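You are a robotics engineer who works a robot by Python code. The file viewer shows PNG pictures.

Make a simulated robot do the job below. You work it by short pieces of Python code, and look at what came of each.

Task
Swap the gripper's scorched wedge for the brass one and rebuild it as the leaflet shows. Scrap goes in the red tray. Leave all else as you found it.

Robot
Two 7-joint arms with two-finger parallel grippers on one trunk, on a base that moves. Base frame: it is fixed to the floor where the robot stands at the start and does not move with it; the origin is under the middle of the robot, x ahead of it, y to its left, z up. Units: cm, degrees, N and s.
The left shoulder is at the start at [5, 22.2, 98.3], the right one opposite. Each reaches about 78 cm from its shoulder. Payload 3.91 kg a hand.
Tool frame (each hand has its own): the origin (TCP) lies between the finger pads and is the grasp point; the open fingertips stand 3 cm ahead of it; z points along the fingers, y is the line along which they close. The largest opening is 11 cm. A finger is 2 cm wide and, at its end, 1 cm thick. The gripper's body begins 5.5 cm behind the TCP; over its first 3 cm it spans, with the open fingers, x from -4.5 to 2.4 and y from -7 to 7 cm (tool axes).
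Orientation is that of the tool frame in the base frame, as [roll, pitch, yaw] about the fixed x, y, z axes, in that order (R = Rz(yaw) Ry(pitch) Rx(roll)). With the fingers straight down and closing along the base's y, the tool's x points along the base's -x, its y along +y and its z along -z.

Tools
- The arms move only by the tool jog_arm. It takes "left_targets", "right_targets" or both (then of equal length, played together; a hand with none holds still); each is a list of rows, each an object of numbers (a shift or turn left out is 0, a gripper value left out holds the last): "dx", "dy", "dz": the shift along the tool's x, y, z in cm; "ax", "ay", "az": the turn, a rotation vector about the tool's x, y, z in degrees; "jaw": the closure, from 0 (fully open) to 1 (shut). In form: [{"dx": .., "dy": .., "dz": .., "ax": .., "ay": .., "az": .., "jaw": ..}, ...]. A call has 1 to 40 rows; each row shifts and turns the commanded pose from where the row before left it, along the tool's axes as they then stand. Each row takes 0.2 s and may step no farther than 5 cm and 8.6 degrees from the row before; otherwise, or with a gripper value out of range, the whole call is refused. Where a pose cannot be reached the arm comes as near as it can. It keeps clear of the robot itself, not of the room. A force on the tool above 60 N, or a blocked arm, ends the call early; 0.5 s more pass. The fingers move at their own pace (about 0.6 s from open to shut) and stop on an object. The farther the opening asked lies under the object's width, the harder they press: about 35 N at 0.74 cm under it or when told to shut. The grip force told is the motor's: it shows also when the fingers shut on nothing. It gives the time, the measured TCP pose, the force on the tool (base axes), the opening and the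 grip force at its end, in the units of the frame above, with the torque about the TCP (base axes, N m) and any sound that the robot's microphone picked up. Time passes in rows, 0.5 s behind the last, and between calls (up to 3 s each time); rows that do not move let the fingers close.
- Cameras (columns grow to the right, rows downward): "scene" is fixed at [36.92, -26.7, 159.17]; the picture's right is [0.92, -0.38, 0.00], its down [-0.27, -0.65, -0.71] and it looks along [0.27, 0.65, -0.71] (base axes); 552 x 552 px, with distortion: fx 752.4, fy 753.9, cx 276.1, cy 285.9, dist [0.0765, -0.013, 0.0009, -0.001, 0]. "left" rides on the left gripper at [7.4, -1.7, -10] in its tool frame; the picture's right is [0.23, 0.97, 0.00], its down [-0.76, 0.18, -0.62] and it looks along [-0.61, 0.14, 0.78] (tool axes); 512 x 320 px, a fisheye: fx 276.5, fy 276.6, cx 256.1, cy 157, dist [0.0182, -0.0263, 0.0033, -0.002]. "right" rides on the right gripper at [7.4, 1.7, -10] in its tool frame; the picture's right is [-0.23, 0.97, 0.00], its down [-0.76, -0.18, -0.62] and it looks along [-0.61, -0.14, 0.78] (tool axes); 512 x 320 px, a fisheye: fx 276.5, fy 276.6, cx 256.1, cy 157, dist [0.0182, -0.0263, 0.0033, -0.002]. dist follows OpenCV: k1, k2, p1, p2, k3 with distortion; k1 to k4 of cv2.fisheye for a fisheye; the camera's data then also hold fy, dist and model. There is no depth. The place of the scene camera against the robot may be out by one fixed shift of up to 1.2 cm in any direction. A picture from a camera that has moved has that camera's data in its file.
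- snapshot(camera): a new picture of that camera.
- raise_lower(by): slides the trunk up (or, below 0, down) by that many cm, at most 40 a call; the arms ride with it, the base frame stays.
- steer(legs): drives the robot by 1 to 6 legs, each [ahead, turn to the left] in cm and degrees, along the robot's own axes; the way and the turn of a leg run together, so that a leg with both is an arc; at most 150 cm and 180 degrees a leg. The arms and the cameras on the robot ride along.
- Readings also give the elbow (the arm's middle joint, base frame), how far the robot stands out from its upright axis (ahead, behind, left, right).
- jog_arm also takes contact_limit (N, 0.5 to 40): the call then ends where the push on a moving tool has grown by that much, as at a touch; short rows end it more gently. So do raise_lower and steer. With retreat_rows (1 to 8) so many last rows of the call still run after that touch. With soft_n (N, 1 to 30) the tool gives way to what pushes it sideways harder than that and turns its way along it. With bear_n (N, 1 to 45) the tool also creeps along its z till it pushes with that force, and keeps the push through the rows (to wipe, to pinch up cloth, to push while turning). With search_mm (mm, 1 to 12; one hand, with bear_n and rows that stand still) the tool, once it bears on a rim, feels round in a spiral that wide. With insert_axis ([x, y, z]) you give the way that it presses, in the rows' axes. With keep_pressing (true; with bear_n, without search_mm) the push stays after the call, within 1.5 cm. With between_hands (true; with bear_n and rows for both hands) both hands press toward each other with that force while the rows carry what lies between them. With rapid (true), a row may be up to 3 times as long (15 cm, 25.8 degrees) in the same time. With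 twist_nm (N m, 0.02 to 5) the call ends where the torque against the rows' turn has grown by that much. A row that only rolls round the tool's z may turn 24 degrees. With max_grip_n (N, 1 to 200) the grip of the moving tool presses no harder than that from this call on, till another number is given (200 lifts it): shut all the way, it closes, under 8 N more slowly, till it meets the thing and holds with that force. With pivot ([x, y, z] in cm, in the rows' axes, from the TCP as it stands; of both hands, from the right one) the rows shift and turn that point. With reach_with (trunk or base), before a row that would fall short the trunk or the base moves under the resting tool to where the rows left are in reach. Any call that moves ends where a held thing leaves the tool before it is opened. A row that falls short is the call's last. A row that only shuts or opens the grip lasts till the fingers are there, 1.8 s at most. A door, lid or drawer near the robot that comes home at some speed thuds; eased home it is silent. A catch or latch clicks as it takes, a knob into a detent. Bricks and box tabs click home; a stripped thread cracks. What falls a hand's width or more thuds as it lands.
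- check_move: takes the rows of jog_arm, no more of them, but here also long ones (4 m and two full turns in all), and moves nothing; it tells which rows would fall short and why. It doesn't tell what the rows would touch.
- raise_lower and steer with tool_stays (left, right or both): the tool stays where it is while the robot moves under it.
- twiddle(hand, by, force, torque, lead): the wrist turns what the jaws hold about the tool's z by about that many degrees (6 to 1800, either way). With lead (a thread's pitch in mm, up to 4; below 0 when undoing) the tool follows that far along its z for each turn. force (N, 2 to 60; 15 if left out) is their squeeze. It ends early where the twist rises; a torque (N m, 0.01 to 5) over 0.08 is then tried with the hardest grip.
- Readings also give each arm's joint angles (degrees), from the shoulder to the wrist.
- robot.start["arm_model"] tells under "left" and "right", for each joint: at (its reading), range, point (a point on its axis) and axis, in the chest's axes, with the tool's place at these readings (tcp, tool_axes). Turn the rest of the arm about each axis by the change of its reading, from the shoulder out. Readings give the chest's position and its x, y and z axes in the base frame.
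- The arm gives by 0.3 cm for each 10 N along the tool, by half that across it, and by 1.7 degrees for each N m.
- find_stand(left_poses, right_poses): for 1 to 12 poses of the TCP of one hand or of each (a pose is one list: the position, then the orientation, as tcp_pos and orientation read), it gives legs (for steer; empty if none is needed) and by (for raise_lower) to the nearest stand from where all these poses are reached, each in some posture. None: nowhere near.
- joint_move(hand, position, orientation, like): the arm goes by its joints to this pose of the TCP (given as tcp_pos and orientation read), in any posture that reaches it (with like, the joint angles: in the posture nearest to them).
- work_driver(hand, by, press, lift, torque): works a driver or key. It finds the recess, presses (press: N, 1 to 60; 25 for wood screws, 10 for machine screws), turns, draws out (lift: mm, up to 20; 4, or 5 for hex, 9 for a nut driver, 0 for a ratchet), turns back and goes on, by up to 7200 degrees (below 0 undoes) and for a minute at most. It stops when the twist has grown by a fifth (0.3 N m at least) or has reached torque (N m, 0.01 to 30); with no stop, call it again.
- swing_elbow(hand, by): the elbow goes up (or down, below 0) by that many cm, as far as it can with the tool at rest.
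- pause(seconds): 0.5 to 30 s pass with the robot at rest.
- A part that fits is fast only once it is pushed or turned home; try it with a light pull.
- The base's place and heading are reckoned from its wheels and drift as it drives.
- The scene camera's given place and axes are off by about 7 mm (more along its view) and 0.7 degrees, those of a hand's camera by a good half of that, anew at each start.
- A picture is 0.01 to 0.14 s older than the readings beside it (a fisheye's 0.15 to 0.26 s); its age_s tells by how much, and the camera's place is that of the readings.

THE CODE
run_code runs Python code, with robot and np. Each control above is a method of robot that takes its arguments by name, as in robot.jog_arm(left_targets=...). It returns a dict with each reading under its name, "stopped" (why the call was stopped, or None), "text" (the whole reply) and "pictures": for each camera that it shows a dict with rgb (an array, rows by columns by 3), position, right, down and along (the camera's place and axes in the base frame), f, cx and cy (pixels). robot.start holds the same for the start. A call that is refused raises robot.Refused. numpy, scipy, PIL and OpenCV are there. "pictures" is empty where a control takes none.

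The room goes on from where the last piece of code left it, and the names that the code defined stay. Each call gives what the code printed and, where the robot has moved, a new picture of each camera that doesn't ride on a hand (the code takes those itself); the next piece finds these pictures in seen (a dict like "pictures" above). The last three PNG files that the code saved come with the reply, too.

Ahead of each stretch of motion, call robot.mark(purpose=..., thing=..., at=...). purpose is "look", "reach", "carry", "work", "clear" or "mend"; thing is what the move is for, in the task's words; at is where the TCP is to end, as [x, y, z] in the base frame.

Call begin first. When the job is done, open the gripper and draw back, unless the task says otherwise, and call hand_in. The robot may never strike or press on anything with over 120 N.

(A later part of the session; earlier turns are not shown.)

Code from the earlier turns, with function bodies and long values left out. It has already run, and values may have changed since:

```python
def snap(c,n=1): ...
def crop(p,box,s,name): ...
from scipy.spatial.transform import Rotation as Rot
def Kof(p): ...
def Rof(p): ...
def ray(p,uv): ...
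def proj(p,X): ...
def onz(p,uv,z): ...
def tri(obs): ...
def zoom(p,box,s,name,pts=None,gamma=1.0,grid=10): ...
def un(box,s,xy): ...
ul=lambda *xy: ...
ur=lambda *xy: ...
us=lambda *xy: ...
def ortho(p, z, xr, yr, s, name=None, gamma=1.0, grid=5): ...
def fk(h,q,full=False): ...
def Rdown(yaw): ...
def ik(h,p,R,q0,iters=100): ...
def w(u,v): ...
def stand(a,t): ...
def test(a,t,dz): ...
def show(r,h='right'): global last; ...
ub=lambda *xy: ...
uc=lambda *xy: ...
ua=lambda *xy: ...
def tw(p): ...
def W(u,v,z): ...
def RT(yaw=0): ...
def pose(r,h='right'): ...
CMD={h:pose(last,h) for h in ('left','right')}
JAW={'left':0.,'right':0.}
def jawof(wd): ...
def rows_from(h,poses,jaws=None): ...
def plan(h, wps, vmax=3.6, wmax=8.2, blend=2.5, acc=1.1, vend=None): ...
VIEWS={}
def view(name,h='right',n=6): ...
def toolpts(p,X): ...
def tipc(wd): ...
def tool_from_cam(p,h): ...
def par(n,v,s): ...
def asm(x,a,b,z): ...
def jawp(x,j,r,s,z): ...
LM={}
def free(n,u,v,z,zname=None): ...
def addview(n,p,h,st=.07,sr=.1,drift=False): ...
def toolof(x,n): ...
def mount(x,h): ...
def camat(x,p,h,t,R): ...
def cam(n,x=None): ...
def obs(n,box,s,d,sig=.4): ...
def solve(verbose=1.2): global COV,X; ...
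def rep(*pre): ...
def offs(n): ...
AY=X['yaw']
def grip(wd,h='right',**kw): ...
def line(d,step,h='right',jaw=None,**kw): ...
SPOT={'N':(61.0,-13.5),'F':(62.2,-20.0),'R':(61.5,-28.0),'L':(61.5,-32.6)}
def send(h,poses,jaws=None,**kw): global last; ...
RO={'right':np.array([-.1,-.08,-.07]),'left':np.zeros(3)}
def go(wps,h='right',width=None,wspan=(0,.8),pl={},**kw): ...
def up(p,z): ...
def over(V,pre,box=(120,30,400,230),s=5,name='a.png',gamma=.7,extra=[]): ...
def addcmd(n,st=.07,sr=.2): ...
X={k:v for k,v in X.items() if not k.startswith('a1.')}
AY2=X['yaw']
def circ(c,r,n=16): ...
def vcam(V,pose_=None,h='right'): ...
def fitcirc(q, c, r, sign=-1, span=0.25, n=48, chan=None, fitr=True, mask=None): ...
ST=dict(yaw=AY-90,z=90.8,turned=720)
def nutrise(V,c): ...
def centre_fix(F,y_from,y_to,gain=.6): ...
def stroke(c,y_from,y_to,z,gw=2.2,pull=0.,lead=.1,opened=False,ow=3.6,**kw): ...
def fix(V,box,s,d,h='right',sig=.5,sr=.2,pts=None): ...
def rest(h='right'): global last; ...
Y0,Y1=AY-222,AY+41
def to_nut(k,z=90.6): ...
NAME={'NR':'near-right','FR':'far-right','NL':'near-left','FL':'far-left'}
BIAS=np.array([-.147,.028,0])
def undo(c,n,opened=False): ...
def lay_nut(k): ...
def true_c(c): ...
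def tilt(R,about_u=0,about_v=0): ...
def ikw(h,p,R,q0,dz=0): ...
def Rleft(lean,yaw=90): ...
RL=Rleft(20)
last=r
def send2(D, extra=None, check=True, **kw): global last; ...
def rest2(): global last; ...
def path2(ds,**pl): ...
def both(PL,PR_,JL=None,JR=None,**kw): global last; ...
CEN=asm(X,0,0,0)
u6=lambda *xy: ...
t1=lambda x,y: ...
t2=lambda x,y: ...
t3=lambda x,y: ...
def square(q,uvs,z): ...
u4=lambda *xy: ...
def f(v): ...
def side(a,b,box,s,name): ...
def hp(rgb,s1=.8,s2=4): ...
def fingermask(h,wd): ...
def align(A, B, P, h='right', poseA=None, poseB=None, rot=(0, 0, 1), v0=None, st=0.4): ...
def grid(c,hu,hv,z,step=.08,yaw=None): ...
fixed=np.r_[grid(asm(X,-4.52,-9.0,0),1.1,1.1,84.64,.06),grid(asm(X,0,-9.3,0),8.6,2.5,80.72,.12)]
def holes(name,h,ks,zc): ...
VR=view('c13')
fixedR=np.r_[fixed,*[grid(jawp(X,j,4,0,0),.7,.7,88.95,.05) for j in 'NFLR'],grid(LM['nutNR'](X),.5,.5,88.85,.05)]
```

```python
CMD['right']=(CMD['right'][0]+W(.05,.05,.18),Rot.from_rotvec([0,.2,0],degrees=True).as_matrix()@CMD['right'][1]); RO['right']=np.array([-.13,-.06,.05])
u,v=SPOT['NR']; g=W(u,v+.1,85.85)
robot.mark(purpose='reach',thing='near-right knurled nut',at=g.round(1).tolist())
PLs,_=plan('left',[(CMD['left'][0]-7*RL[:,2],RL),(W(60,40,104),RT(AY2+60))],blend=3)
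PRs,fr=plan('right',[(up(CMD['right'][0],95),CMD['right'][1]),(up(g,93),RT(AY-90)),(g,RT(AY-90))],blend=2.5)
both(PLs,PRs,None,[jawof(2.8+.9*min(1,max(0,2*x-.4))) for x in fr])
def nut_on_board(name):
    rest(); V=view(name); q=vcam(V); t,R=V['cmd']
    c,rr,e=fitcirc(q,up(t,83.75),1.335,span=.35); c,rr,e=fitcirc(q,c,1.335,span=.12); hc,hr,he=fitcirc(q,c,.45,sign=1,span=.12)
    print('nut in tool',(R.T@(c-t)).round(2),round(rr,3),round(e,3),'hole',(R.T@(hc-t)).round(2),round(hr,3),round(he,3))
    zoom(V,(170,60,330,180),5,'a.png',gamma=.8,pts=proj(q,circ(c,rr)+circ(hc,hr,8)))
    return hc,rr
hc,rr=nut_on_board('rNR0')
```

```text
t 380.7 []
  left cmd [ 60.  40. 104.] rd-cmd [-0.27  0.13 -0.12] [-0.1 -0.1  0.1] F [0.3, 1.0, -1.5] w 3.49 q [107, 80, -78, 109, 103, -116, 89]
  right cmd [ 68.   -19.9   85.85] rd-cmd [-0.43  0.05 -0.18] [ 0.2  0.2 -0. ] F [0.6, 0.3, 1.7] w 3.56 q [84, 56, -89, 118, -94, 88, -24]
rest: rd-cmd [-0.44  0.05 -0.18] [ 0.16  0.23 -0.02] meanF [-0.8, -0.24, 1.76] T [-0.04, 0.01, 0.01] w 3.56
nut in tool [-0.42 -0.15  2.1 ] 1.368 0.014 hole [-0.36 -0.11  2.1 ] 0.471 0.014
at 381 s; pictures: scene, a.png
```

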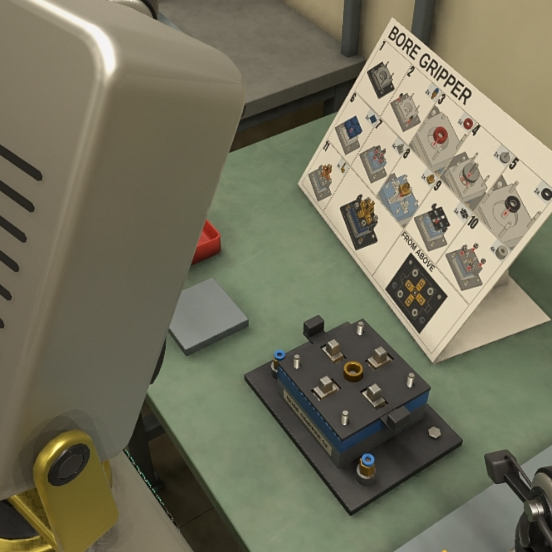

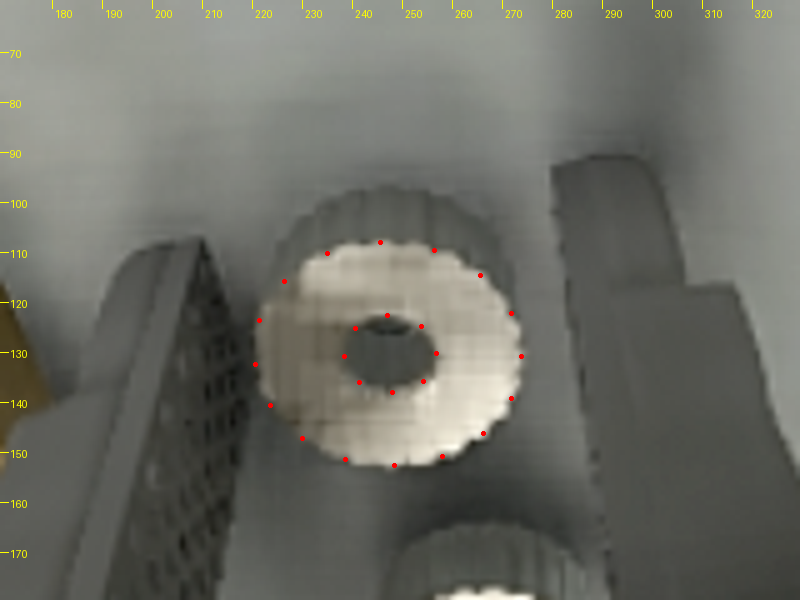

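```python
def nut_tool(V,depth):
    t,R=V['cmd']; q=vcam(V)
    c,rr,e=fitcirc(q,t+R@[-.15,0,depth],1.335,span=.3); c,rr,e=fitcirc(q,c,1.335,span=.12); hc,hr,he=fitcirc(q,c,.46,sign=1,span=.12)
    print('nut in tool',(R.T@(c-t)).round(2),round(rr,3),round(e,3),'hole',(R.T@(hc-t)).round(2),round(hr,3),round(he,3))
    return c,hc,rr,hr
def pick_and_hover(k,shift,depth):
    p,R=CMD['right']; p=p+R@shift; s=LM['nut'+k](X)
    robot.mark(purpose='carry',thing=NAME[k]+' knurled nut',at=up(s,91.4).round(1).tolist())
    send('right',[(p,R),(p,R)],[None,jawof(2.1)])
    go([(up(p,93.5),RT(AY-84)),(up(s,97.5),RT(Y1-3)),(up(s,95.6),RT(Y1))],pl=dict(blend=2.5))
    rest(); V=view('r'+k+'1'); q=vcam(V)
    c,hc,rr,hr=nut_tool(V,depth)
    sc,rs,e=fitcirc(q,up(s,88.82),.31,span=.22); sc,rs,e=fitcirc(q,sc,.31,span=.1)
    print('stud-model',tw(sc-s),round(rs,3),round(e,3),' stud-hole',tw(sc-hc)[:2],' stud-nut',tw(sc-c)[:2])
    zoom(V,(190,50,310,170),8,'a.png',gamma=.8,pts=proj(q,circ(c,rr)+circ(hc,hr,8)+circ(sc,rs,8)))
    return sc,c,hc
c,hc,rr,hr=nut_tool(VIEWS['rNR0'],1.8)
t,R=CMD['right']; sh=R.T@((c+hc)/2-t)-BIAS; sh[2]=-.4; print(sh.round(2))
sc,c,hc=pick_and_hover('NR',sh,2.17)
```

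```text
nut in tool [-0.22 -0.09  1.8 ] 1.332 0.014 hole [-0.17 -0.05  1.8 ] 0.459 0.014
[-0.05 -0.1  -0.4 ]
t 382.0 cmd [ 67.9  -19.95  86.25] rd-cmd [-0.26  0.05 -0.2 ] [ 0.1  0.2 -0. ] F [0.1, -0.8, 0.9] T [-0.02, -0.02, -0.04] w 2.58 g 21.0 q [84, 56, -88, 119, -94, 89, -24] 
t 386.7 cmd [64.73  4.9  95.6 ] rd-cmd [-0.24 -0.04 -0.19] [0.1 0.2 0.3] F [0.0, -0.2, 0.0] T [0.03, 0.0, -0.01] w 2.58 g 20.2 q [93, 9, -80, 98, -86, 100, -128] 
rest: rd-cmd [-0.24 -0.02 -0.16] [0.2  0.1  0.28] meanF [-0.16, -0.12, -0.42] T [0.02, -0.01, 0.01] w 2.58
nut in tool [-0.22 -0.08  2.17] 1.355 0.014 hole [-0.14 -0.06  2.17] 0.451 0.015
stud-model [0.09 0.09 0.04] 0.42 0.018  stud-hole [-0.06  0.03]  stud-nut [-0.13  0.  ]
at 387 s; pictures: scene, a.png
```

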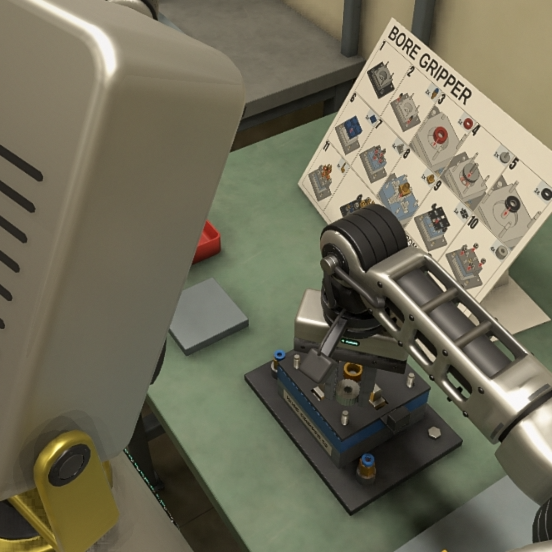

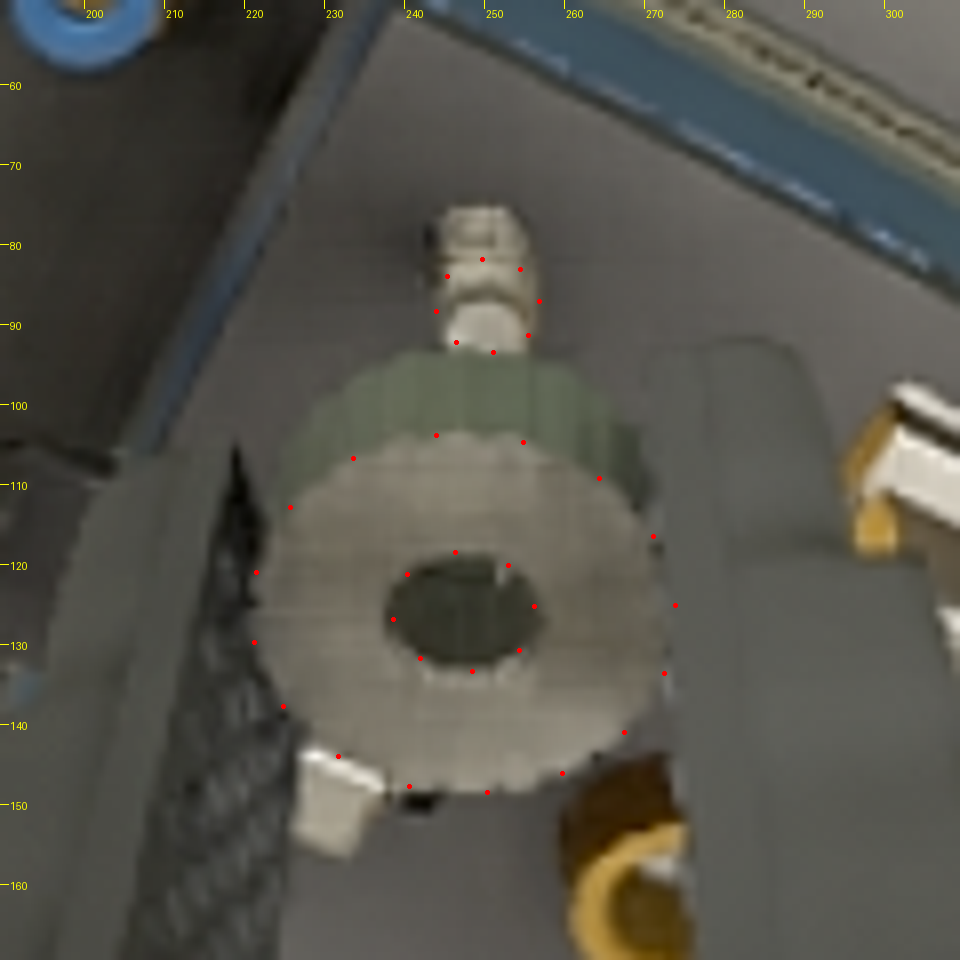

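```python
V=VIEWS['rNR1']
PEGZ=88.95
def scene_pts():
    P=[grid(CEN,6.6,6.6,87.3,.11)]
    for j in 'NFLR': P.append(grid(jawp(X,j,4,0,0),.62,.62,PEGZ,.05))
    for s in 'LR': P+= [grid(LM['fit'+s](X),.85,.85,84.64,.06),grid(LM['hex'+s](X),.9,.9,81.37,.08)]
    return np.vstack(P)
for j in 'NFLR': LM['peg'+j]=lambda x,j=j: jawp(x,j,4.0,0,PEGZ)
LM['hub']=lambda x: asm(x,0,0,88.35)
over(V,('nut','fit','cover','hex','plate','peg','hub','lug'),box=(110,0,430,200),s=4)
```

```text
at 387 s; pictures: a.png
```

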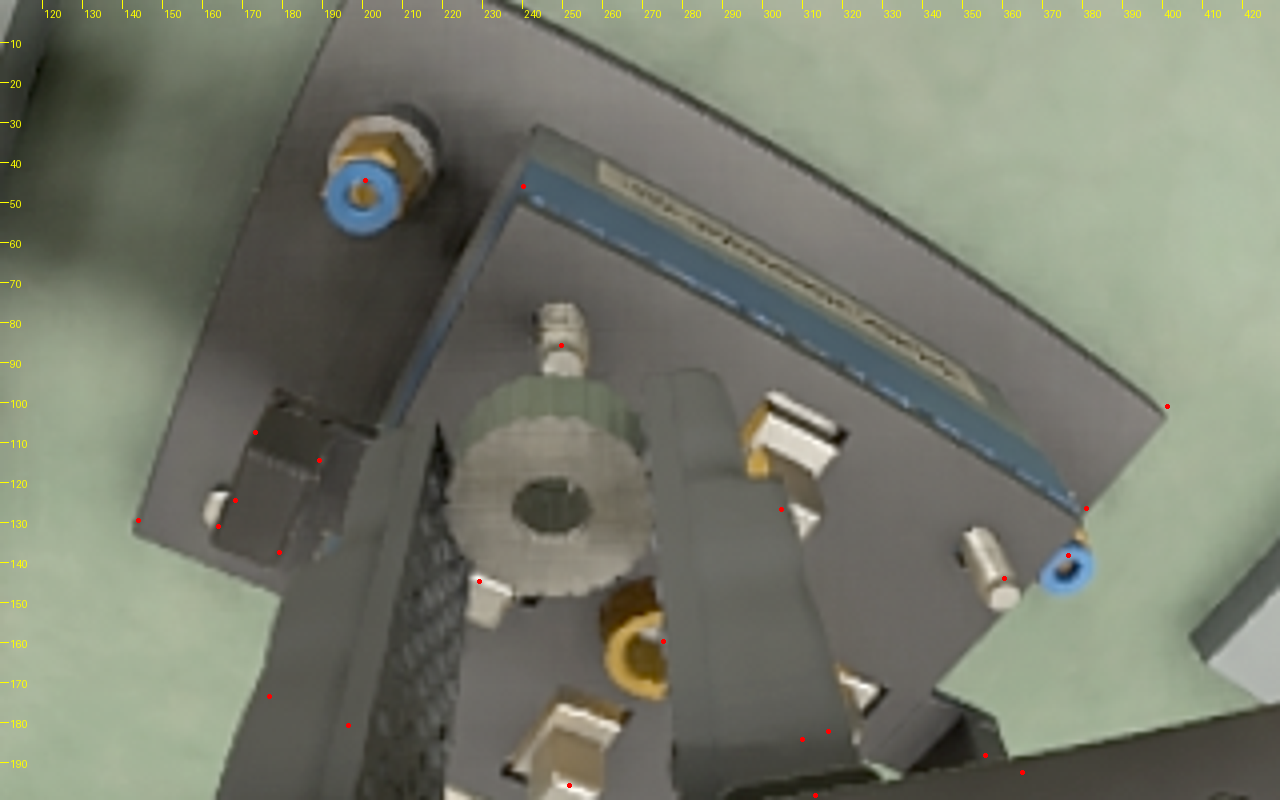

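```python
fx=fix(V,(110,0),4,{'fitR':(362,196),'nutNL':(1003,596),'fitL':(1066,569),'plateNL':(1166,416),'plateFR':(132,533),'nutNR':(563,368)})
def nut_offset(V,fx,k,depth):
    t,R=V['cmd']; c,hc,rr,hr=nut_tool(V,depth); n=R.T@((c+hc)/2-t)
    d=LM['nut'+k](X)-(fx[0]+fx[1]@n); print('stud - nut',tw(d)); return np.r_[d[:2],0]
d=nut_offset(V,fx,'NR',2.17)
```

```text
fix: actual-cmd [-0.19 -0.16 -0.29] rot [0.4  0.09 0.19] res [-0.0, 0.0, 0.3, 0.1, 0.0, -0.1, -0.3, 0.5, 0.4, -0.0, -0.3, -0.4]
nut in tool [-0.22 -0.08  2.17] 1.355 0.014 hole [-0.14 -0.06  2.17] 0.451 0.015
stud - nut [ 0.01  0.08 -4.36]
at 387 s; pictures: none, as the robot has not moved
```

```python
def lower_nut(fx,d):
    p,R=CMD['right']; CMD['right']=(up(p,fx[0][2]),R); c=p+d
    go([(up(c,92.75),R)],pl=dict(vmax=1.2,acc=.6))
    r=line([0,0,-1.95],.15,contact_limit=3.5); return c
RO['right']=np.array([-.2,-.04,.05])
cN=lower_nut(fx,d)
rest(); V=view('rNR2'); over(V,('nut','fit','cover','hex','plate','peg','hub','lug'),box=(140,30,400,200),s=4)
```

```text
t 388.7 cmd [64.74  4.98 92.75] rd-cmd [-0.22 -0.08  0.07] [0.2 0.1 0.3] F [-0.6, 0.6, -0.3] T [0.01, 0.01, -0.03] w 2.58 g 21.0 q [90, 9, -82, 99, -88, 97, -128] 
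t 390.4 cmd [64.74  4.98 92.23] rd-cmd [-0.43  0.03  0.05] [0.2 0.1 0.3] F [0.9, 0.4, -0.1] T [0.01, -0.05, 0.0] w 2.58 g 20.9 q [90, 9, -83, 99, -89, 97, -128] stopped in row 6 (right hand): the force on the tool changed by as much as was asked; the commanded pose now lies on the row's line, as far along as the tool got
rest: rd-cmd [-0.43  0.03  0.06] [0.2  0.1  0.28] meanF [0.72, 0.13, -0.02] T [0.0, -0.03, 0.01] w 2.58
at 391 s; pictures: scene, a.png
```

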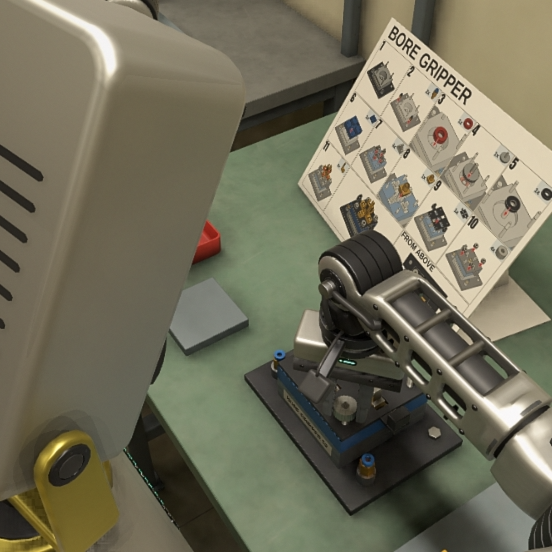

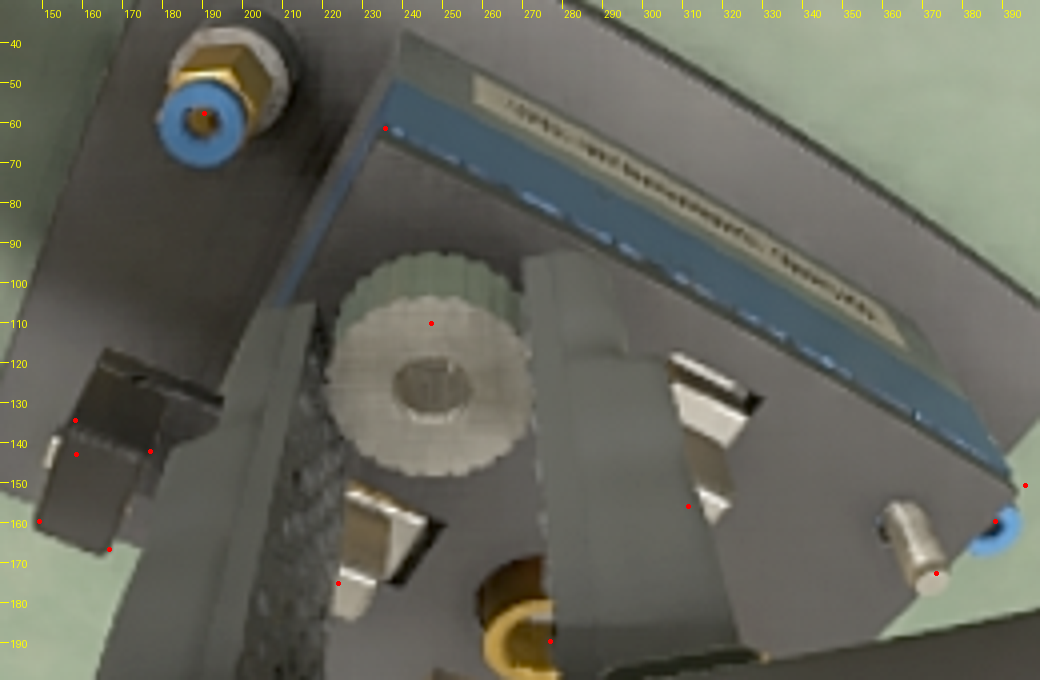

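```python
V=VIEWS['rNR2']
fx=fix(V,(140,30),4,{'fitR':(202,123),'nutNL':(931,580),'fitL':(992,531),'lugRFo':(33,528),'lugRFi':(106,556)})
d=nut_offset(V,fx,'NR',2.17)
print(robot.start['text'][-1:], last['right_mean force'])
crop(snap('scene',8),(310,380,380,440),12,'s.png')
```

```text
fix: actual-cmd [-0.12 -0.01 -0.06] rot [0.03 0.14 0.24] res [-0.3, -0.7, 0.1, 0.5, -0.4, -0.4, 0.7, 0.1, -0.1, 0.2]
nut in tool [-0.21 -0.08  2.17] 1.352 0.01 hole [-0.14 -0.07  2.17] 0.457 0.019
stud - nut [-0.07 -0.14 -1.22]
] [0.72, 0.13, -0.02]
at 391 s; pictures: s.png
```

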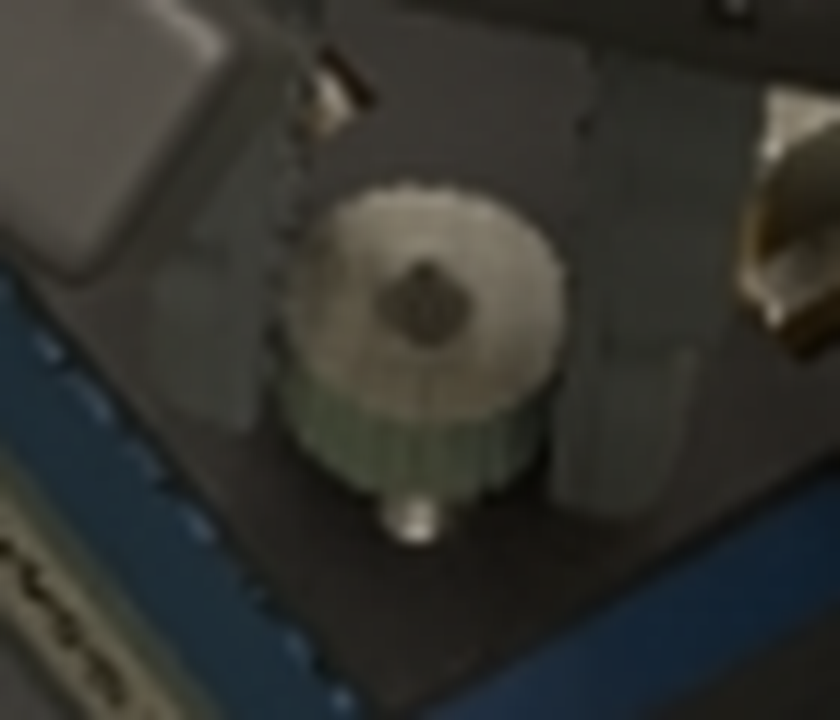

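```python
p,R=CMD['right']; cN=p+W(-.04,-.16,0)
send('right',[(cN+[0,0,.03],R)])
r=line([0,0,-1.4],.14,contact_limit=4.5)
rest(); V=view('rNR3'); over(V,('nut','fit','cover','hex','plate','peg','hub','lug'),box=(140,30,400,200),s=4)
```

```text
t 391.4 cmd [64.7   4.82 92.26] rd-cmd [-0.29  0.08  0.15] [0.3 0.  0.2] F [0.9, 0.4, 0.3] T [-0.01, -0.02, 0.03] w 2.58 g 20.5 q [90, 9, -83, 99, -89, 97, -128] 
t 392.6 cmd [64.7   4.82 92.31] rd-cmd [-0.24  0.11  0.05] [0.3 0.  0.2] F [0.2, 2.3, 1.3] T [0.03, -0.01, 0.0] w 2.58 g 20.9 q [90, 9, -83, 99, -89, 97, -128] stopped in row 3 (right hand): the force on the tool changed by as much as was asked; the commanded pose now lies on the row's line, as far along as the tool got
rest: rd-cmd [-0.26  0.09  0.06] [0.34 0.11 0.18] meanF [1.24, 2.14, 0.81] T [0.1, -0.03, 0.0] w 2.58
at 393 s; pictures: scene, a.png
```

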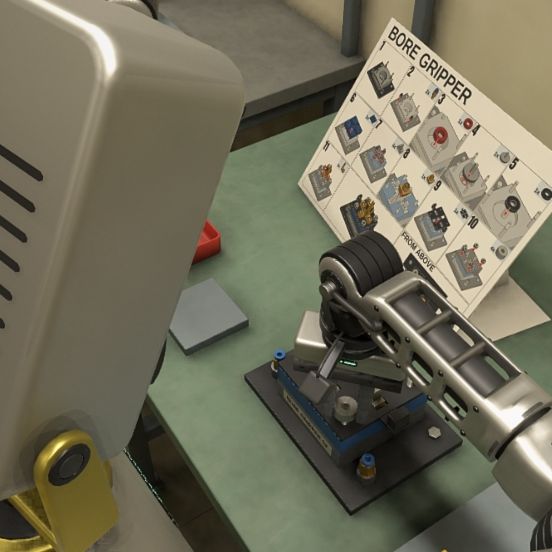

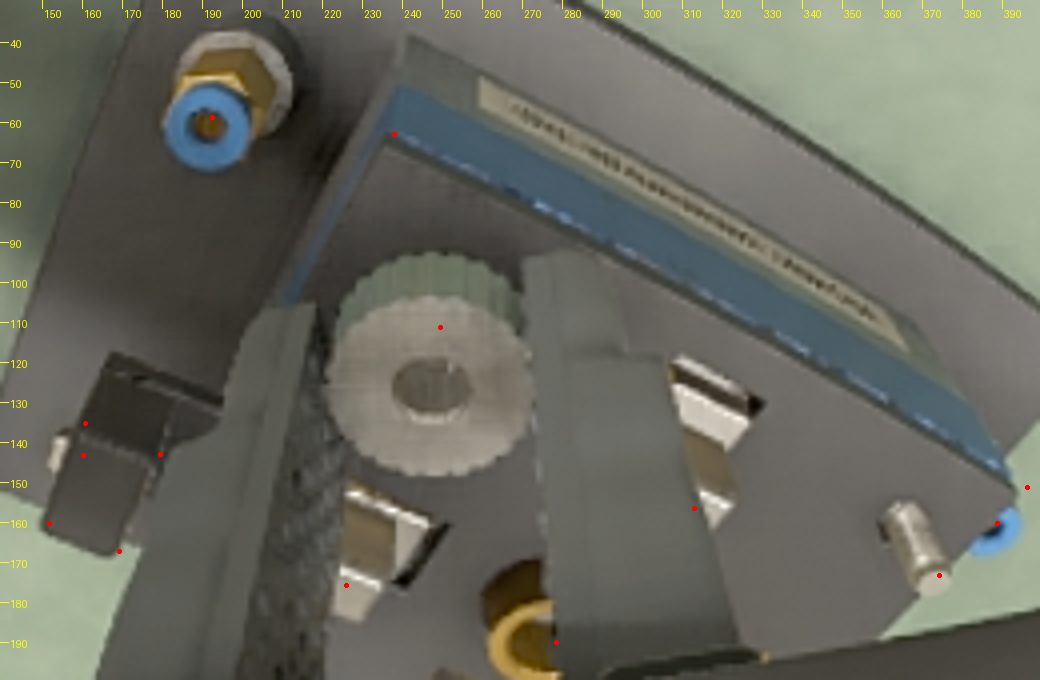

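```python
p,R=CMD['right']; cN=W(64.81,4.95,p[2]+.03)
send('right',[(cN,R)])
r=send('right',[(cN,R)]*3,bear_n=6,search_mm=2)
print([l for l in r['text'].split('\n') if not l.startswith(('left','right_','chest'))])
rest(); V=view('rNR4'); over(V,('nut','fit','cover','hex','plate','peg','hub','lug'),box=(140,30,400,200),s=4)
```

```text
t 393.5 cmd [64.81  4.95 92.34] rd-cmd [-0.38  0.12  0.09] [-0.   0.1  0.2] F [0.1, 0.6, -0.7] T [0.03, -0.02, 0.0] w 2.58 g 21.0 q [90, 9, -83, 99, -89, 97, -128] 
t 399.8 cmd [64.83  4.88 91.22] rd-cmd [-0.2  -0.01  0.05] [-0.2  0.1  0.8] F [-0.1, -2.5, 0.8] T [-0.09, 0.09, 0.01] w 2.58 g 20.4 q [89, 9, -84, 98, -90, 96, -128] the right tool went since the first touch: [0.01, 0.03, -0.02] / stopped in row 3 (right hand): it sank and bears again, or is held from two sides; the commanded pose is now the measured one
['t: 399.8', "right joints allow a turn about the tool's z of: [300.0, -40.0]", 'the right tool went since the first touch: [0.01, 0.03, -0.02]', 'trunk travel left (down, up): [-31.7, 16.6]', 'robot x, y, heading: [28.1, 3.47, 14.0]', 'stands out: [42.2, 29.3, 57.3, 29.6]', 'stopped in row 3 (right hand): it sank and bears again, or is held from two sides; the commanded pose is now the measured one']
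rest: rd-cmd [-0.2  -0.01  0.05] [-0.16  0.12  0.68] meanF [-0.35, -2.58, 0.16] T [-0.07, 0.02, 0.0] w 2.58
at 400 s; pictures: scene, a.png
```

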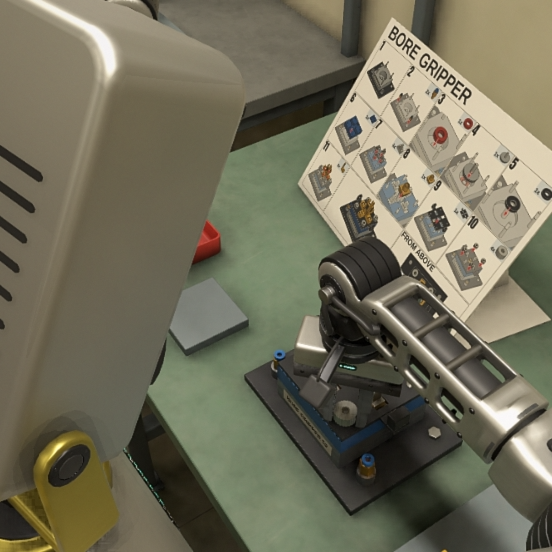

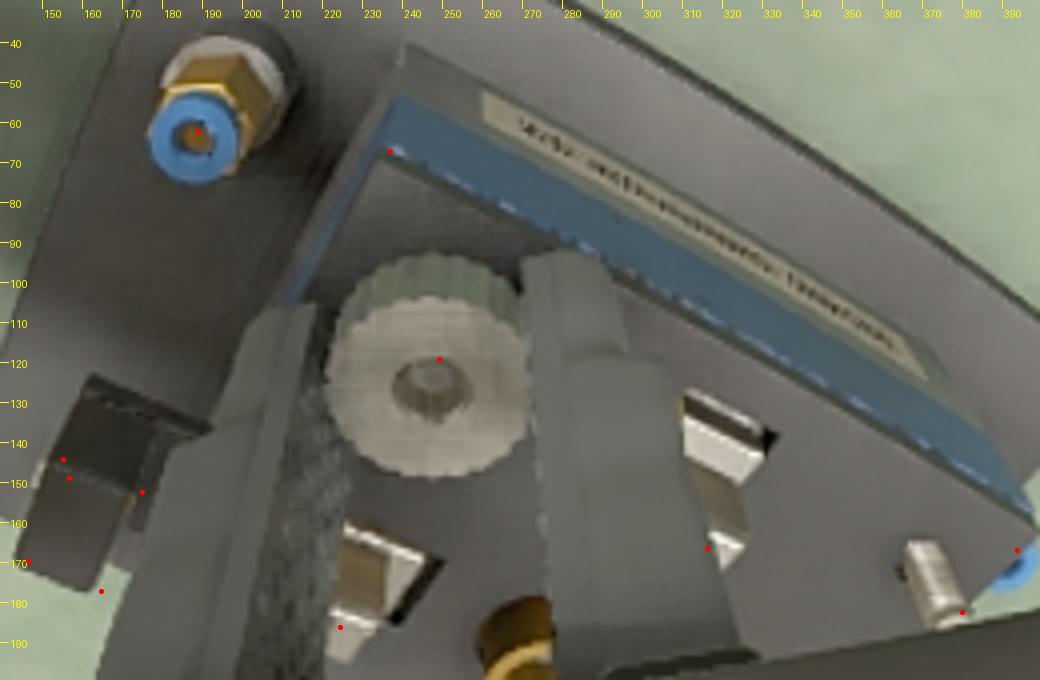

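```python
def yaw_of(R): return np.degrees(np.arctan2(R[1,1],R[0,1]))-100
def unwrap(y,lo,hi):
    while y>hi+20: y-=360
    while y<lo-20: y+=360
    return y
def spin(c,z,y_to,wind=None,gw=2.2,push=0.,step=23.95,**kw):
    # optional: open, wind back to 'wind' and shut; then turn clockwise to y_to, sinking with the thread
    global last
    poses=[];jaws=[]; y=ST['yaw']; p0=CMD['right'][0]; p1=up(c,z)
    if wind is not None:
        poses.append(CMD['right']); jaws.append(jawof(3.6)); n=int(np.ceil(abs(wind-y)/23.95))
        for i in range(n): poses.append((p0+(p1-p0)*(i+1)/n,RT(y+(wind-y)*(i+1)/n))); jaws.append(None)
        poses.append(poses[-1]); jaws.append(None); y=wind
    else: poses.append((p1,RT(y))); jaws.append(None)
    if abs(JAW['right']-jawof(gw))>1e-3 or wind is not None: poses.append((p1,RT(y))); jaws.append(jawof(gw))
    n=int(np.ceil(abs(y_to-y)/step))
    for i in range(n): poses.append((up(c,z+.1*(y_to-y)/360*(i+1)/n-push*min(1,(i+1)/2)),RT(y+(y_to-y)*(i+1)/n))); jaws.append(None)
    r=robot.jog_arm(right_targets=rows_from('right',poses,jaws),**kw); last=r; JAW['right']=jawof(gw); p,R=pose(r)
    ye=y_to
    if r['stopped']: ye=unwrap(yaw_of(R),min(y,y_to),max(y,y_to))
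    ST['z']=z+.1*(ye-y)/360; ST['yaw']=ye; ST['turned']+=y-ye
    CMD['right']=(up(c,ST['z']-push),RT(ye))
    ex=[l for l in r['text'].split('\n') if not l.startswith(('t:','left','right_','right joints','trunk','robot x','stands','chest'))]
    print('t',r['t'],'turned',round(ST['turned']),'yaw',round(ye),'z',round(ST['z'],2),'rd',tw(p),'F',r['right_contact_force'],'T',r['right_wrist_torque'],'w',r['right_grip_width'],'g',r['right_grasp_force'],' / '.join(ex))
    return r
p,R=CMD['right']; CMD['right']=(p,RT(Y1+.5)); ST.update(yaw=Y1+.5,z=p[2],turned=0); cN=p+[0,-.04,0]
robot.mark(purpose='work',thing='near-right knurled nut',at=up(cN,90.8).round(1).tolist())
r=spin(cN,ST['z'],Y0+1,gw=2.1,push=.12,twist_nm=.25)
if not r['stopped']: r=spin(cN,ST['z'],Y0,wind=Y1,push=.1,twist_nm=.25)
rest(); V=view('t'); zoom(V,(190,70,310,170),6,'a.png',gamma=.8)
```

```text
t 403.2 turned 262 yaw -220 z 91.15 rd [64.25  4.93 91.18] F [-2.6, -3.4, 4.2] T [0.0, 0.08, 0.07] w 2.58 g 20.6 
t 409.6 turned 526 yaw -221 z 91.07 rd [64.4   5.01 91.05] F [-1.1, -2.5, 0.9] T [0.05, 0.11, 0.01] w 2.63 g 17.4 
rest: rd-cmd [-0.42  0.17  0.08] [-0.2   0.24 -0.22] meanF [-1.47, -2.29, 1.97] T [0.02, 0.08, 0.04] w 2.63
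at 410 s; pictures: scene, a.png
```

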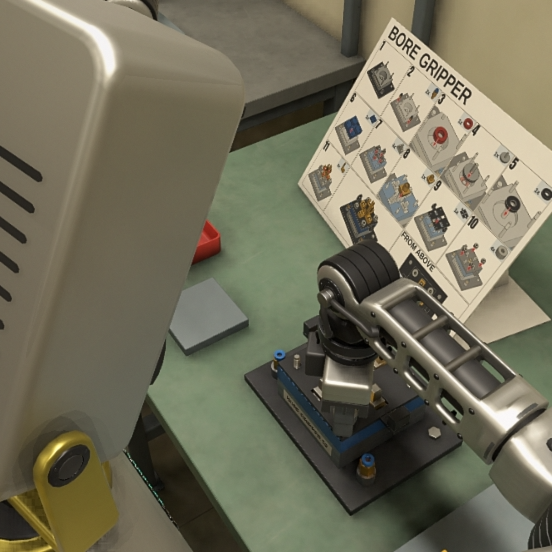

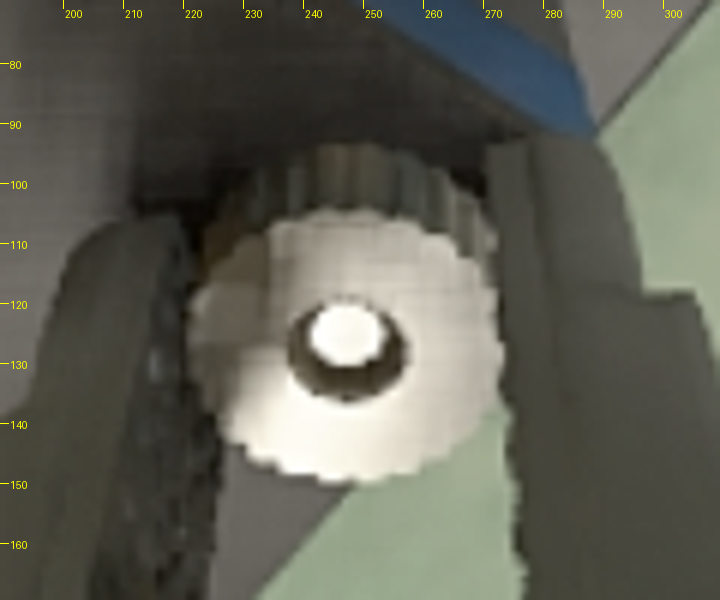

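```python
def run_down(c,nmax=6):
    for i in range(nmax):
        F=last['right_contact_force']
        if np.hypot(F[0],F[1])>2.5: c=c+centre_fix(F,Y1,Y0,.4)
        r=spin(c,ST['z'],Y0,wind=Y1,twist_nm=.2)
        if r['stopped'] or abs(r['right_wrist_torque'][2])>.18: return c,True
    return c,False
cN,ok=run_down(cN,5)
rest(); V=view('t'); zoom(V,(190,70,310,170),6,'a.png',gamma=.8)
```

```text
t 416.0 turned 788 yaw -221 z 91.0 rd [64.43  4.99 91.02] F [-2.7, -3.2, 0.6] T [0.09, 0.09, 0.01] w 2.56 g 15.9 
t 422.0 turned 1052 yaw -221 z 90.93 rd [64.38  5.07 90.64] F [-2.8, 1.5, -0.1] T [0.07, 0.1, 0.03] w 2.56 g 16.4 
t 427.9 turned 1314 yaw -221 z 90.85 rd [64.4   4.99 90.71] F [-3.3, -1.0, -0.4] T [0.11, 0.09, 0.03] w 2.65 g 16.9 
t 433.5 turned 1474 yaw -118 z 90.81 rd [64.44  5.22 90.66] F [-0.7, -0.2, -0.6] T [-0.1, -0.06, -0.09] w 2.56 g 16.1 stopped in row 22 (right hand): the torque grew by the amount asked; the commanded pose is now the measured one
rest: rd-cmd [-0.36  0.44 -0.15] [-0.26  0.19  0.  ] meanF [-0.87, -0.36, 0.03] T [-0.04, 0.01, -0.1] w 2.54
at 434 s; pictures: scene, a.png
```

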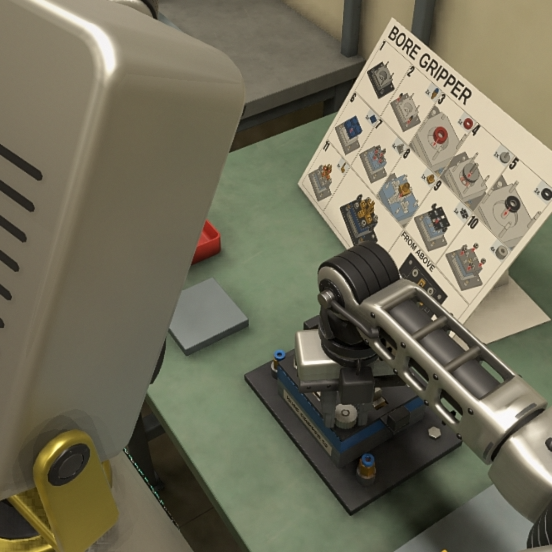

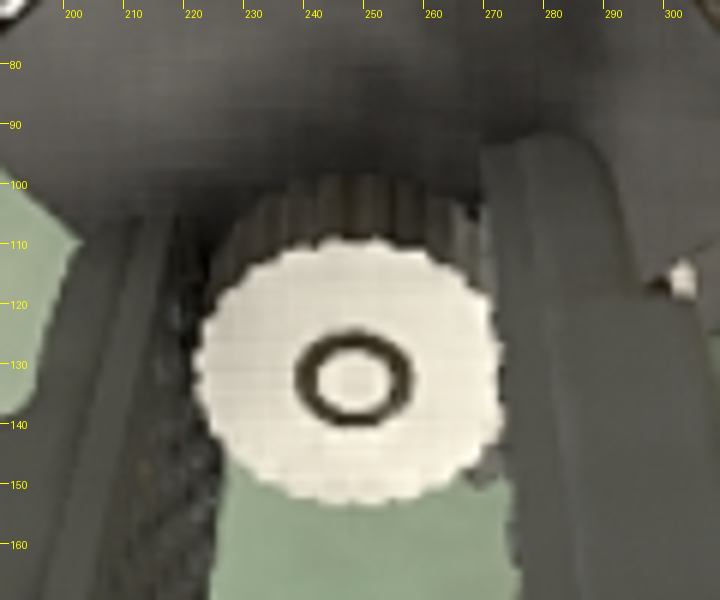

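```python
def resync_on_nut(k,V):
    # true tool position from the stud's top, which is flush with the seated nut
    t,R=V['cmd']; q=vcam(V); c0=LM['nut'+k](X)
    c,rr,e=fitcirc(q,up(t+R@[-.2,0,0],X['nz']),1.335,span=.45); s,rs,e2=fitcirc(q,c,.305,span=.1); hc,hr,e3=fitcirc(q,s,.46,sign=1,span=.08)
    n=R.T@(s-t)-BIAS; print('stud in tool',n.round(2),'r',round(rr,3),round(rs,3),'stud-hole',(R.T@(s-hc)).round(3))
    return n
def snug(n,tq=.35,amax=36):
    global last
    p,R=CMD['right']; piv=p+R@[n[0],0,0]; y=ST['yaw']; poses=[(p,R)]; jaws=[1.0]
    r=send('right',poses,jaws); poses=[]
    for i in range(int(amax/2)):
        Rn=RT(y-2*(i+1)); poses.append((piv-Rn@[n[0],0,0],Rn))
    r=robot.jog_arm(right_targets=rows_from('right',poses),twist_nm=tq); last=r; pp,RR=pose(r)
    ye=unwrap(yaw_of(RR),y-amax,y) if r['stopped'] else y-amax
    print('snug: turned',round(y-ye,1),'T',r['right_wrist_torque'],'F',r['right_contact_force'],r['stopped'],[l for l in r['text'].split('\n') if 'sound' in l or 'heard' in l])
    ST['yaw']=ye; CMD['right']=(piv-RT(ye)@[n[0],0,0],RT(ye)); return r
n=resync_on_nut('NR',VIEWS['t'])
r=snug(n)
rest(); V=view('t2'); side('t','t2',(190,70,310,170),5,'a.png')
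```

```text
stud in tool [-0.34 -0.11  2.03] r 1.341 0.314 stud-hole [-0.013 -0.002 -0.   ]
t 434.5 cmd [64.8   4.78 90.81] rd-cmd [-0.36  0.44 -0.15] [-0.3  0.2  0. ] F [0.3, -0.9, 0.7] T [-0.04, 0.2, -0.02] w 2.51 g 34.1 q [89, 9, -85, 98, -90, 95, 31] 
snug: turned 1.3 T [0.01, 0.08, -0.17] F [-0.3, 0.8, 0.0] stopped in row 3 (right hand): the torque grew by the amount asked; the commanded pose is now the measured one []
rest: rd-cmd [-0.37  0.45 -0.15] [-0.32  0.    0.3 ] meanF [-0.01, 0.32, 0.73] T [0.05, 0.01, -0.21] w 2.5
at 436 s; pictures: scene, a.png
```

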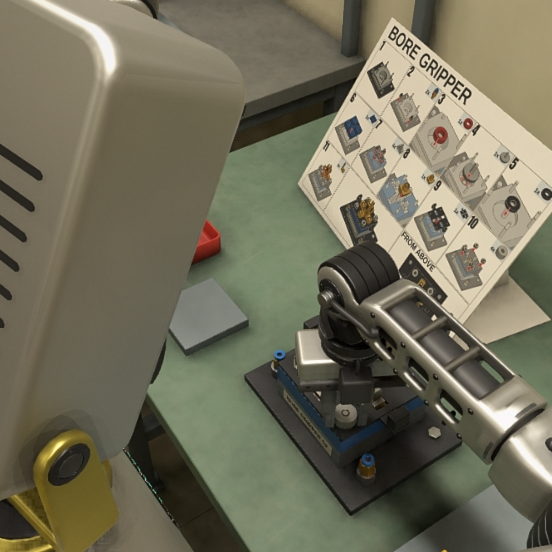

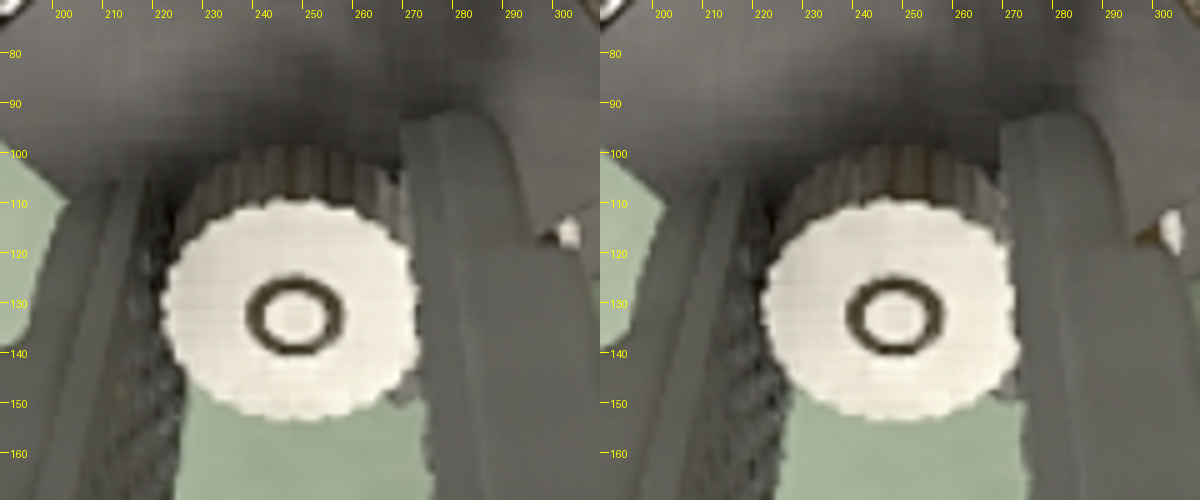

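```python
def nudge(n,deg):
    p,R=CMD['right']; piv=p+R@[n[0],0,0]; y=ST['yaw']; k=max(1,int(round(deg/1.0)))
    r=send('right',[(piv-RT(y-deg*(i+1)/k)@[n[0],0,0],RT(y-deg*(i+1)/k)) for i in range(k)]); ST['yaw']=y-deg
    return r['right_wrist_torque'][2]
T=nudge(n,1.5)
if T<.3: T=nudge(n,1.5)
V=view('t3'); side('t2','t3',(190,70,310,170),5,'a.png')
```

```text
t 436.5 cmd [64.82  4.77 90.81] rd-cmd [-0.38  0.45 -0.15] [-0.4  0.1  1.4] F [0.3, 0.5, 0.4] T [0.0, -0.08, 0.46] w 2.5 g 33.8 q [89, 9, -85, 98, -90, 95, 32]
at 436 s; pictures: scene, a.png
```

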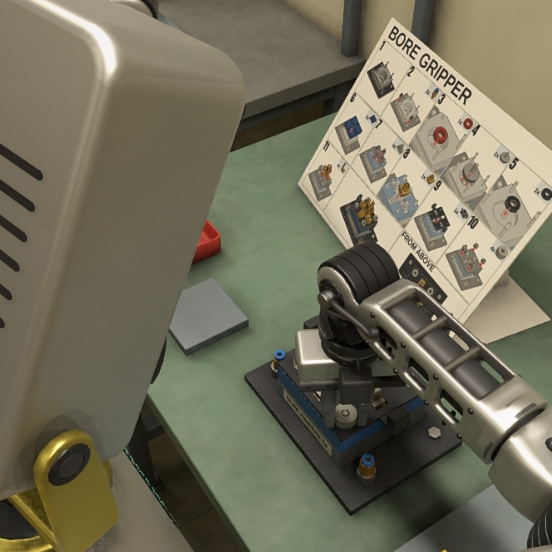

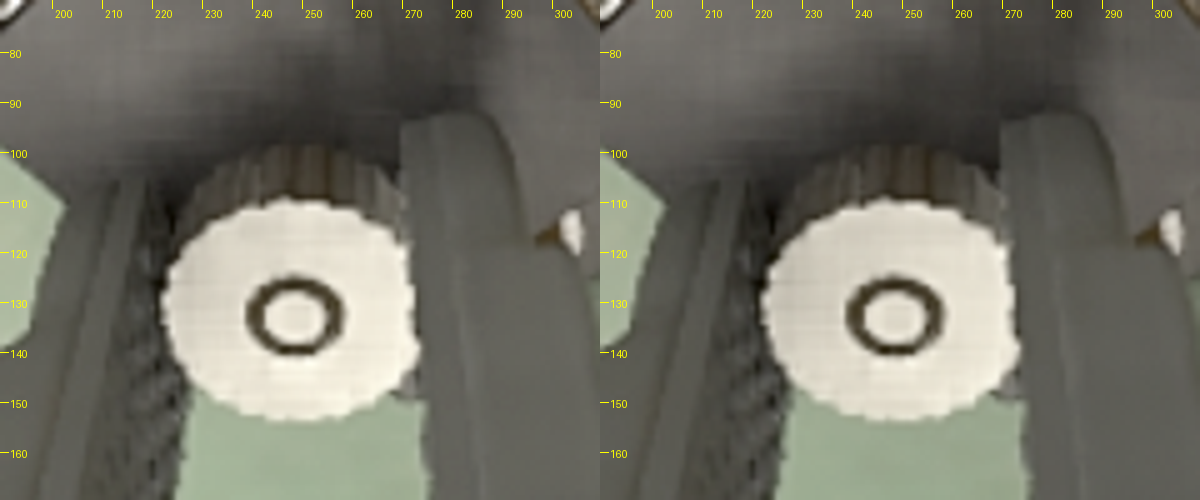

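```python
def release_nut(k):
    robot.mark(purpose='clear',thing=NAME[k]+' knurled nut',at=up(CMD['right'][0],95).round(1).tolist())
    grip(3.7); rest(); V=view('s'+k); t,R=CMD['right']
    Rm=Rot.from_matrix([V['tool'][1],tool_from_cam(V,'right')[1]]).mean().as_matrix()
    Rm=Rot.from_rotvec([0,-.15,0],degrees=True).as_matrix()@Rm
    z=(V['tool'][0][2]+tool_from_cam(V,'right')[0][2])/2-.05; V['cmd']=(up(t,(z*2+t[2])/3),Rm)
    n=resync_on_nut(k,V); CMD['right']=(LM['nut'+k](X)-Rm@n,Rm); print('re-zero by',tw(CMD['right'][0]-t),Rot.from_matrix(Rm@R.T).as_rotvec(degrees=True).round(2))
    zoom(V,(190,70,310,170),5,'b.png',gamma=.8)
def fetch(k):
    u,v=SPOT[k]; g=W(u-.05,v+.1,86.25); p,R=CMD['right']; y=ST['yaw']
    robot.mark(purpose='reach',thing=NAME[k]+' knurled nut',at=g.round(1).tolist())
    go([(up(p,95),RT(y+np.clip(AY-90-y,-8,8))),(up(g,93.5),RT(AY-90)),(g,RT(AY-90))],pl=dict(blend=2.5))
    rest(); V=view('r'+k+'0')
    z=(V['tool'][0][2]+tool_from_cam(V,'right')[0][2]+g[2])/3; depth=z-83.9
    c,hc,rr,hr=nut_tool(V,depth); t,R=CMD['right']; sh=R.T@((c+hc)/2-t)-BIAS; sh[2]=0; print('depth',round(depth,2),'shift',sh.round(2))
    zoom(V,(170,60,330,180),5,'a.png',gamma=.8,pts=proj(vcam(V),circ(c,rr)+circ(hc,hr,8)))
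    return sh,depth
release_nut('NR')
sh,depth=fetch('FL')
```

```text
t 437.0 cmd [64.82  4.77 90.81] rd-cmd [-0.38  0.45 -0.15] [-0.2 -0.   0.5] F [0.1, 0.5, -0.4] T [-0.02, -0.01, 0.05] w 3.7 g 0.0 q [89, 9, -85, 98, -90, 95, 34] 
rest: rd-cmd [-0.38  0.45 -0.15] [-0.22 -0.03  0.4 ] meanF [0.03, -0.47, -0.17] T [0.01, 0.01, -0.01] w 3.7
stud in tool [-0.26 -0.09  1.9 ] r 1.333 0.312 stud-hole [-0.01  -0.009  0.   ]
re-zero by [ 0.12  0.31 -0.13] [-0.27 -0.13  0.52]
t 441.6 cmd [ 67.95 -33.7   86.25] rd-cmd [-0.35  0.12  0.05] [-0.1  0.2  0.4] F [0.9, -0.1, -0.2] T [-0.02, -0.02, 0.01] w 3.7 g 0.0 q [75, 78, -78, 115, -94, 89, -49] 
rest: rd-cmd [-0.38  0.15  0.04] [-0.14  0.18  0.38] meanF [-0.08, -0.35, -0.1] T [-0.04, -0.06, -0.01] w 3.7
nut in tool [-0.07  0.16  2.36] 1.339 0.019 hole [-0.07  0.17  2.36] 0.492 0.005
depth 2.36 shift [0.08 0.14 0.  ]
at 442 s; pictures: scene, b.png, a.png
```

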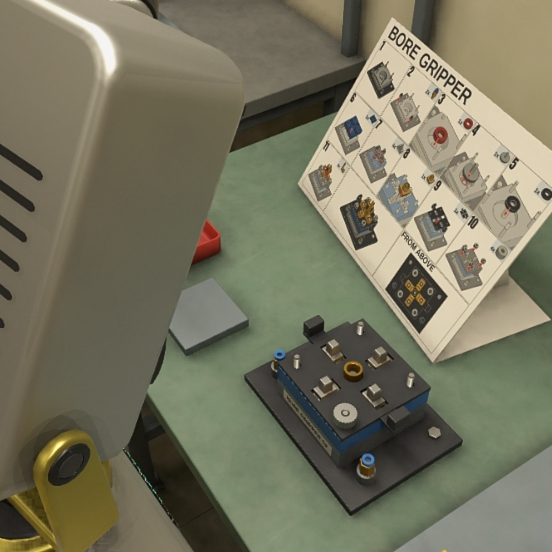

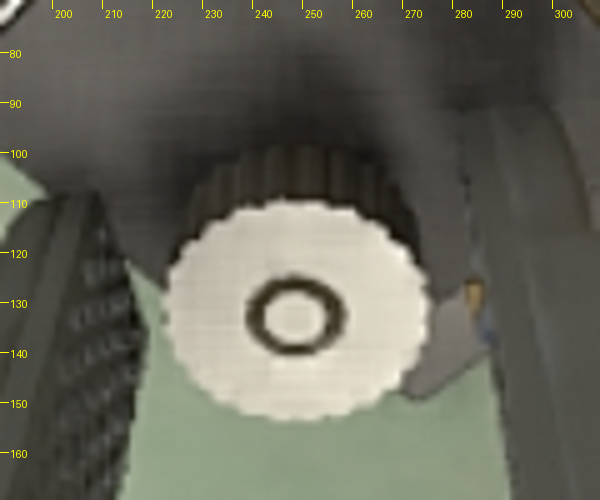

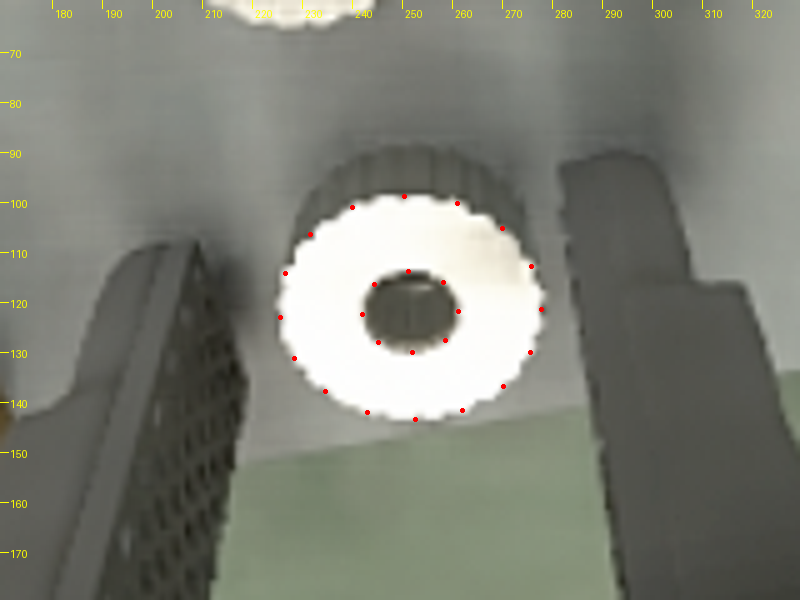

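```python
def pick_and_hover(k,shift):
    p,R=CMD['right']; p=p+R@shift; s=LM['nut'+k](X)
    robot.mark(purpose='carry',thing=NAME[k]+' knurled nut',at=up(s,91.3).round(1).tolist())
    send('right',[(p,R),(p,R)],[None,jawof(2.1)])
    go([(up(p,94),RT(AY-84)),(up(s,99.5),RT(Y1-3)),(up(s,96.2),RT(Y1))],pl=dict(blend=2.))
    rest(); V=view('r'+k+'1')
    over(V,('nut','fit','hex','plate','peg'),box=(110,0,430,200),s=4); return V
sh[2]=depth-2.2
V=pick_and_hover('FL',sh)
```

```text
t 442.9 cmd [ 68.09 -33.62  86.09] rd-cmd [-0.41 -0.05 -0.18] [-0.1  0.2  0.4] F [-0.5, -1.5, 0.2] T [-0.01, -0.03, -0.04] w 2.57 g 20.9 q [75, 77, -78, 115, -94, 89, -49] 
t 447.6 cmd [74.28 14.63 96.2 ] rd-cmd [-0.18  0.18 -0.08] [ 0.   0.4 -0. ] F [-0.5, 0.1, -0.6] T [0.0, -0.02, 0.0] w 2.57 g 20.8 q [96, -16, -83, 48, -89, 98, -153] 
rest: rd-cmd [-0.2   0.19 -0.06] [ 0.03  0.36 -0.02] meanF [0.28, 0.18, -0.91] T [-0.02, 0.0, -0.02] w 2.57
at 448 s; pictures: scene, a.png
```

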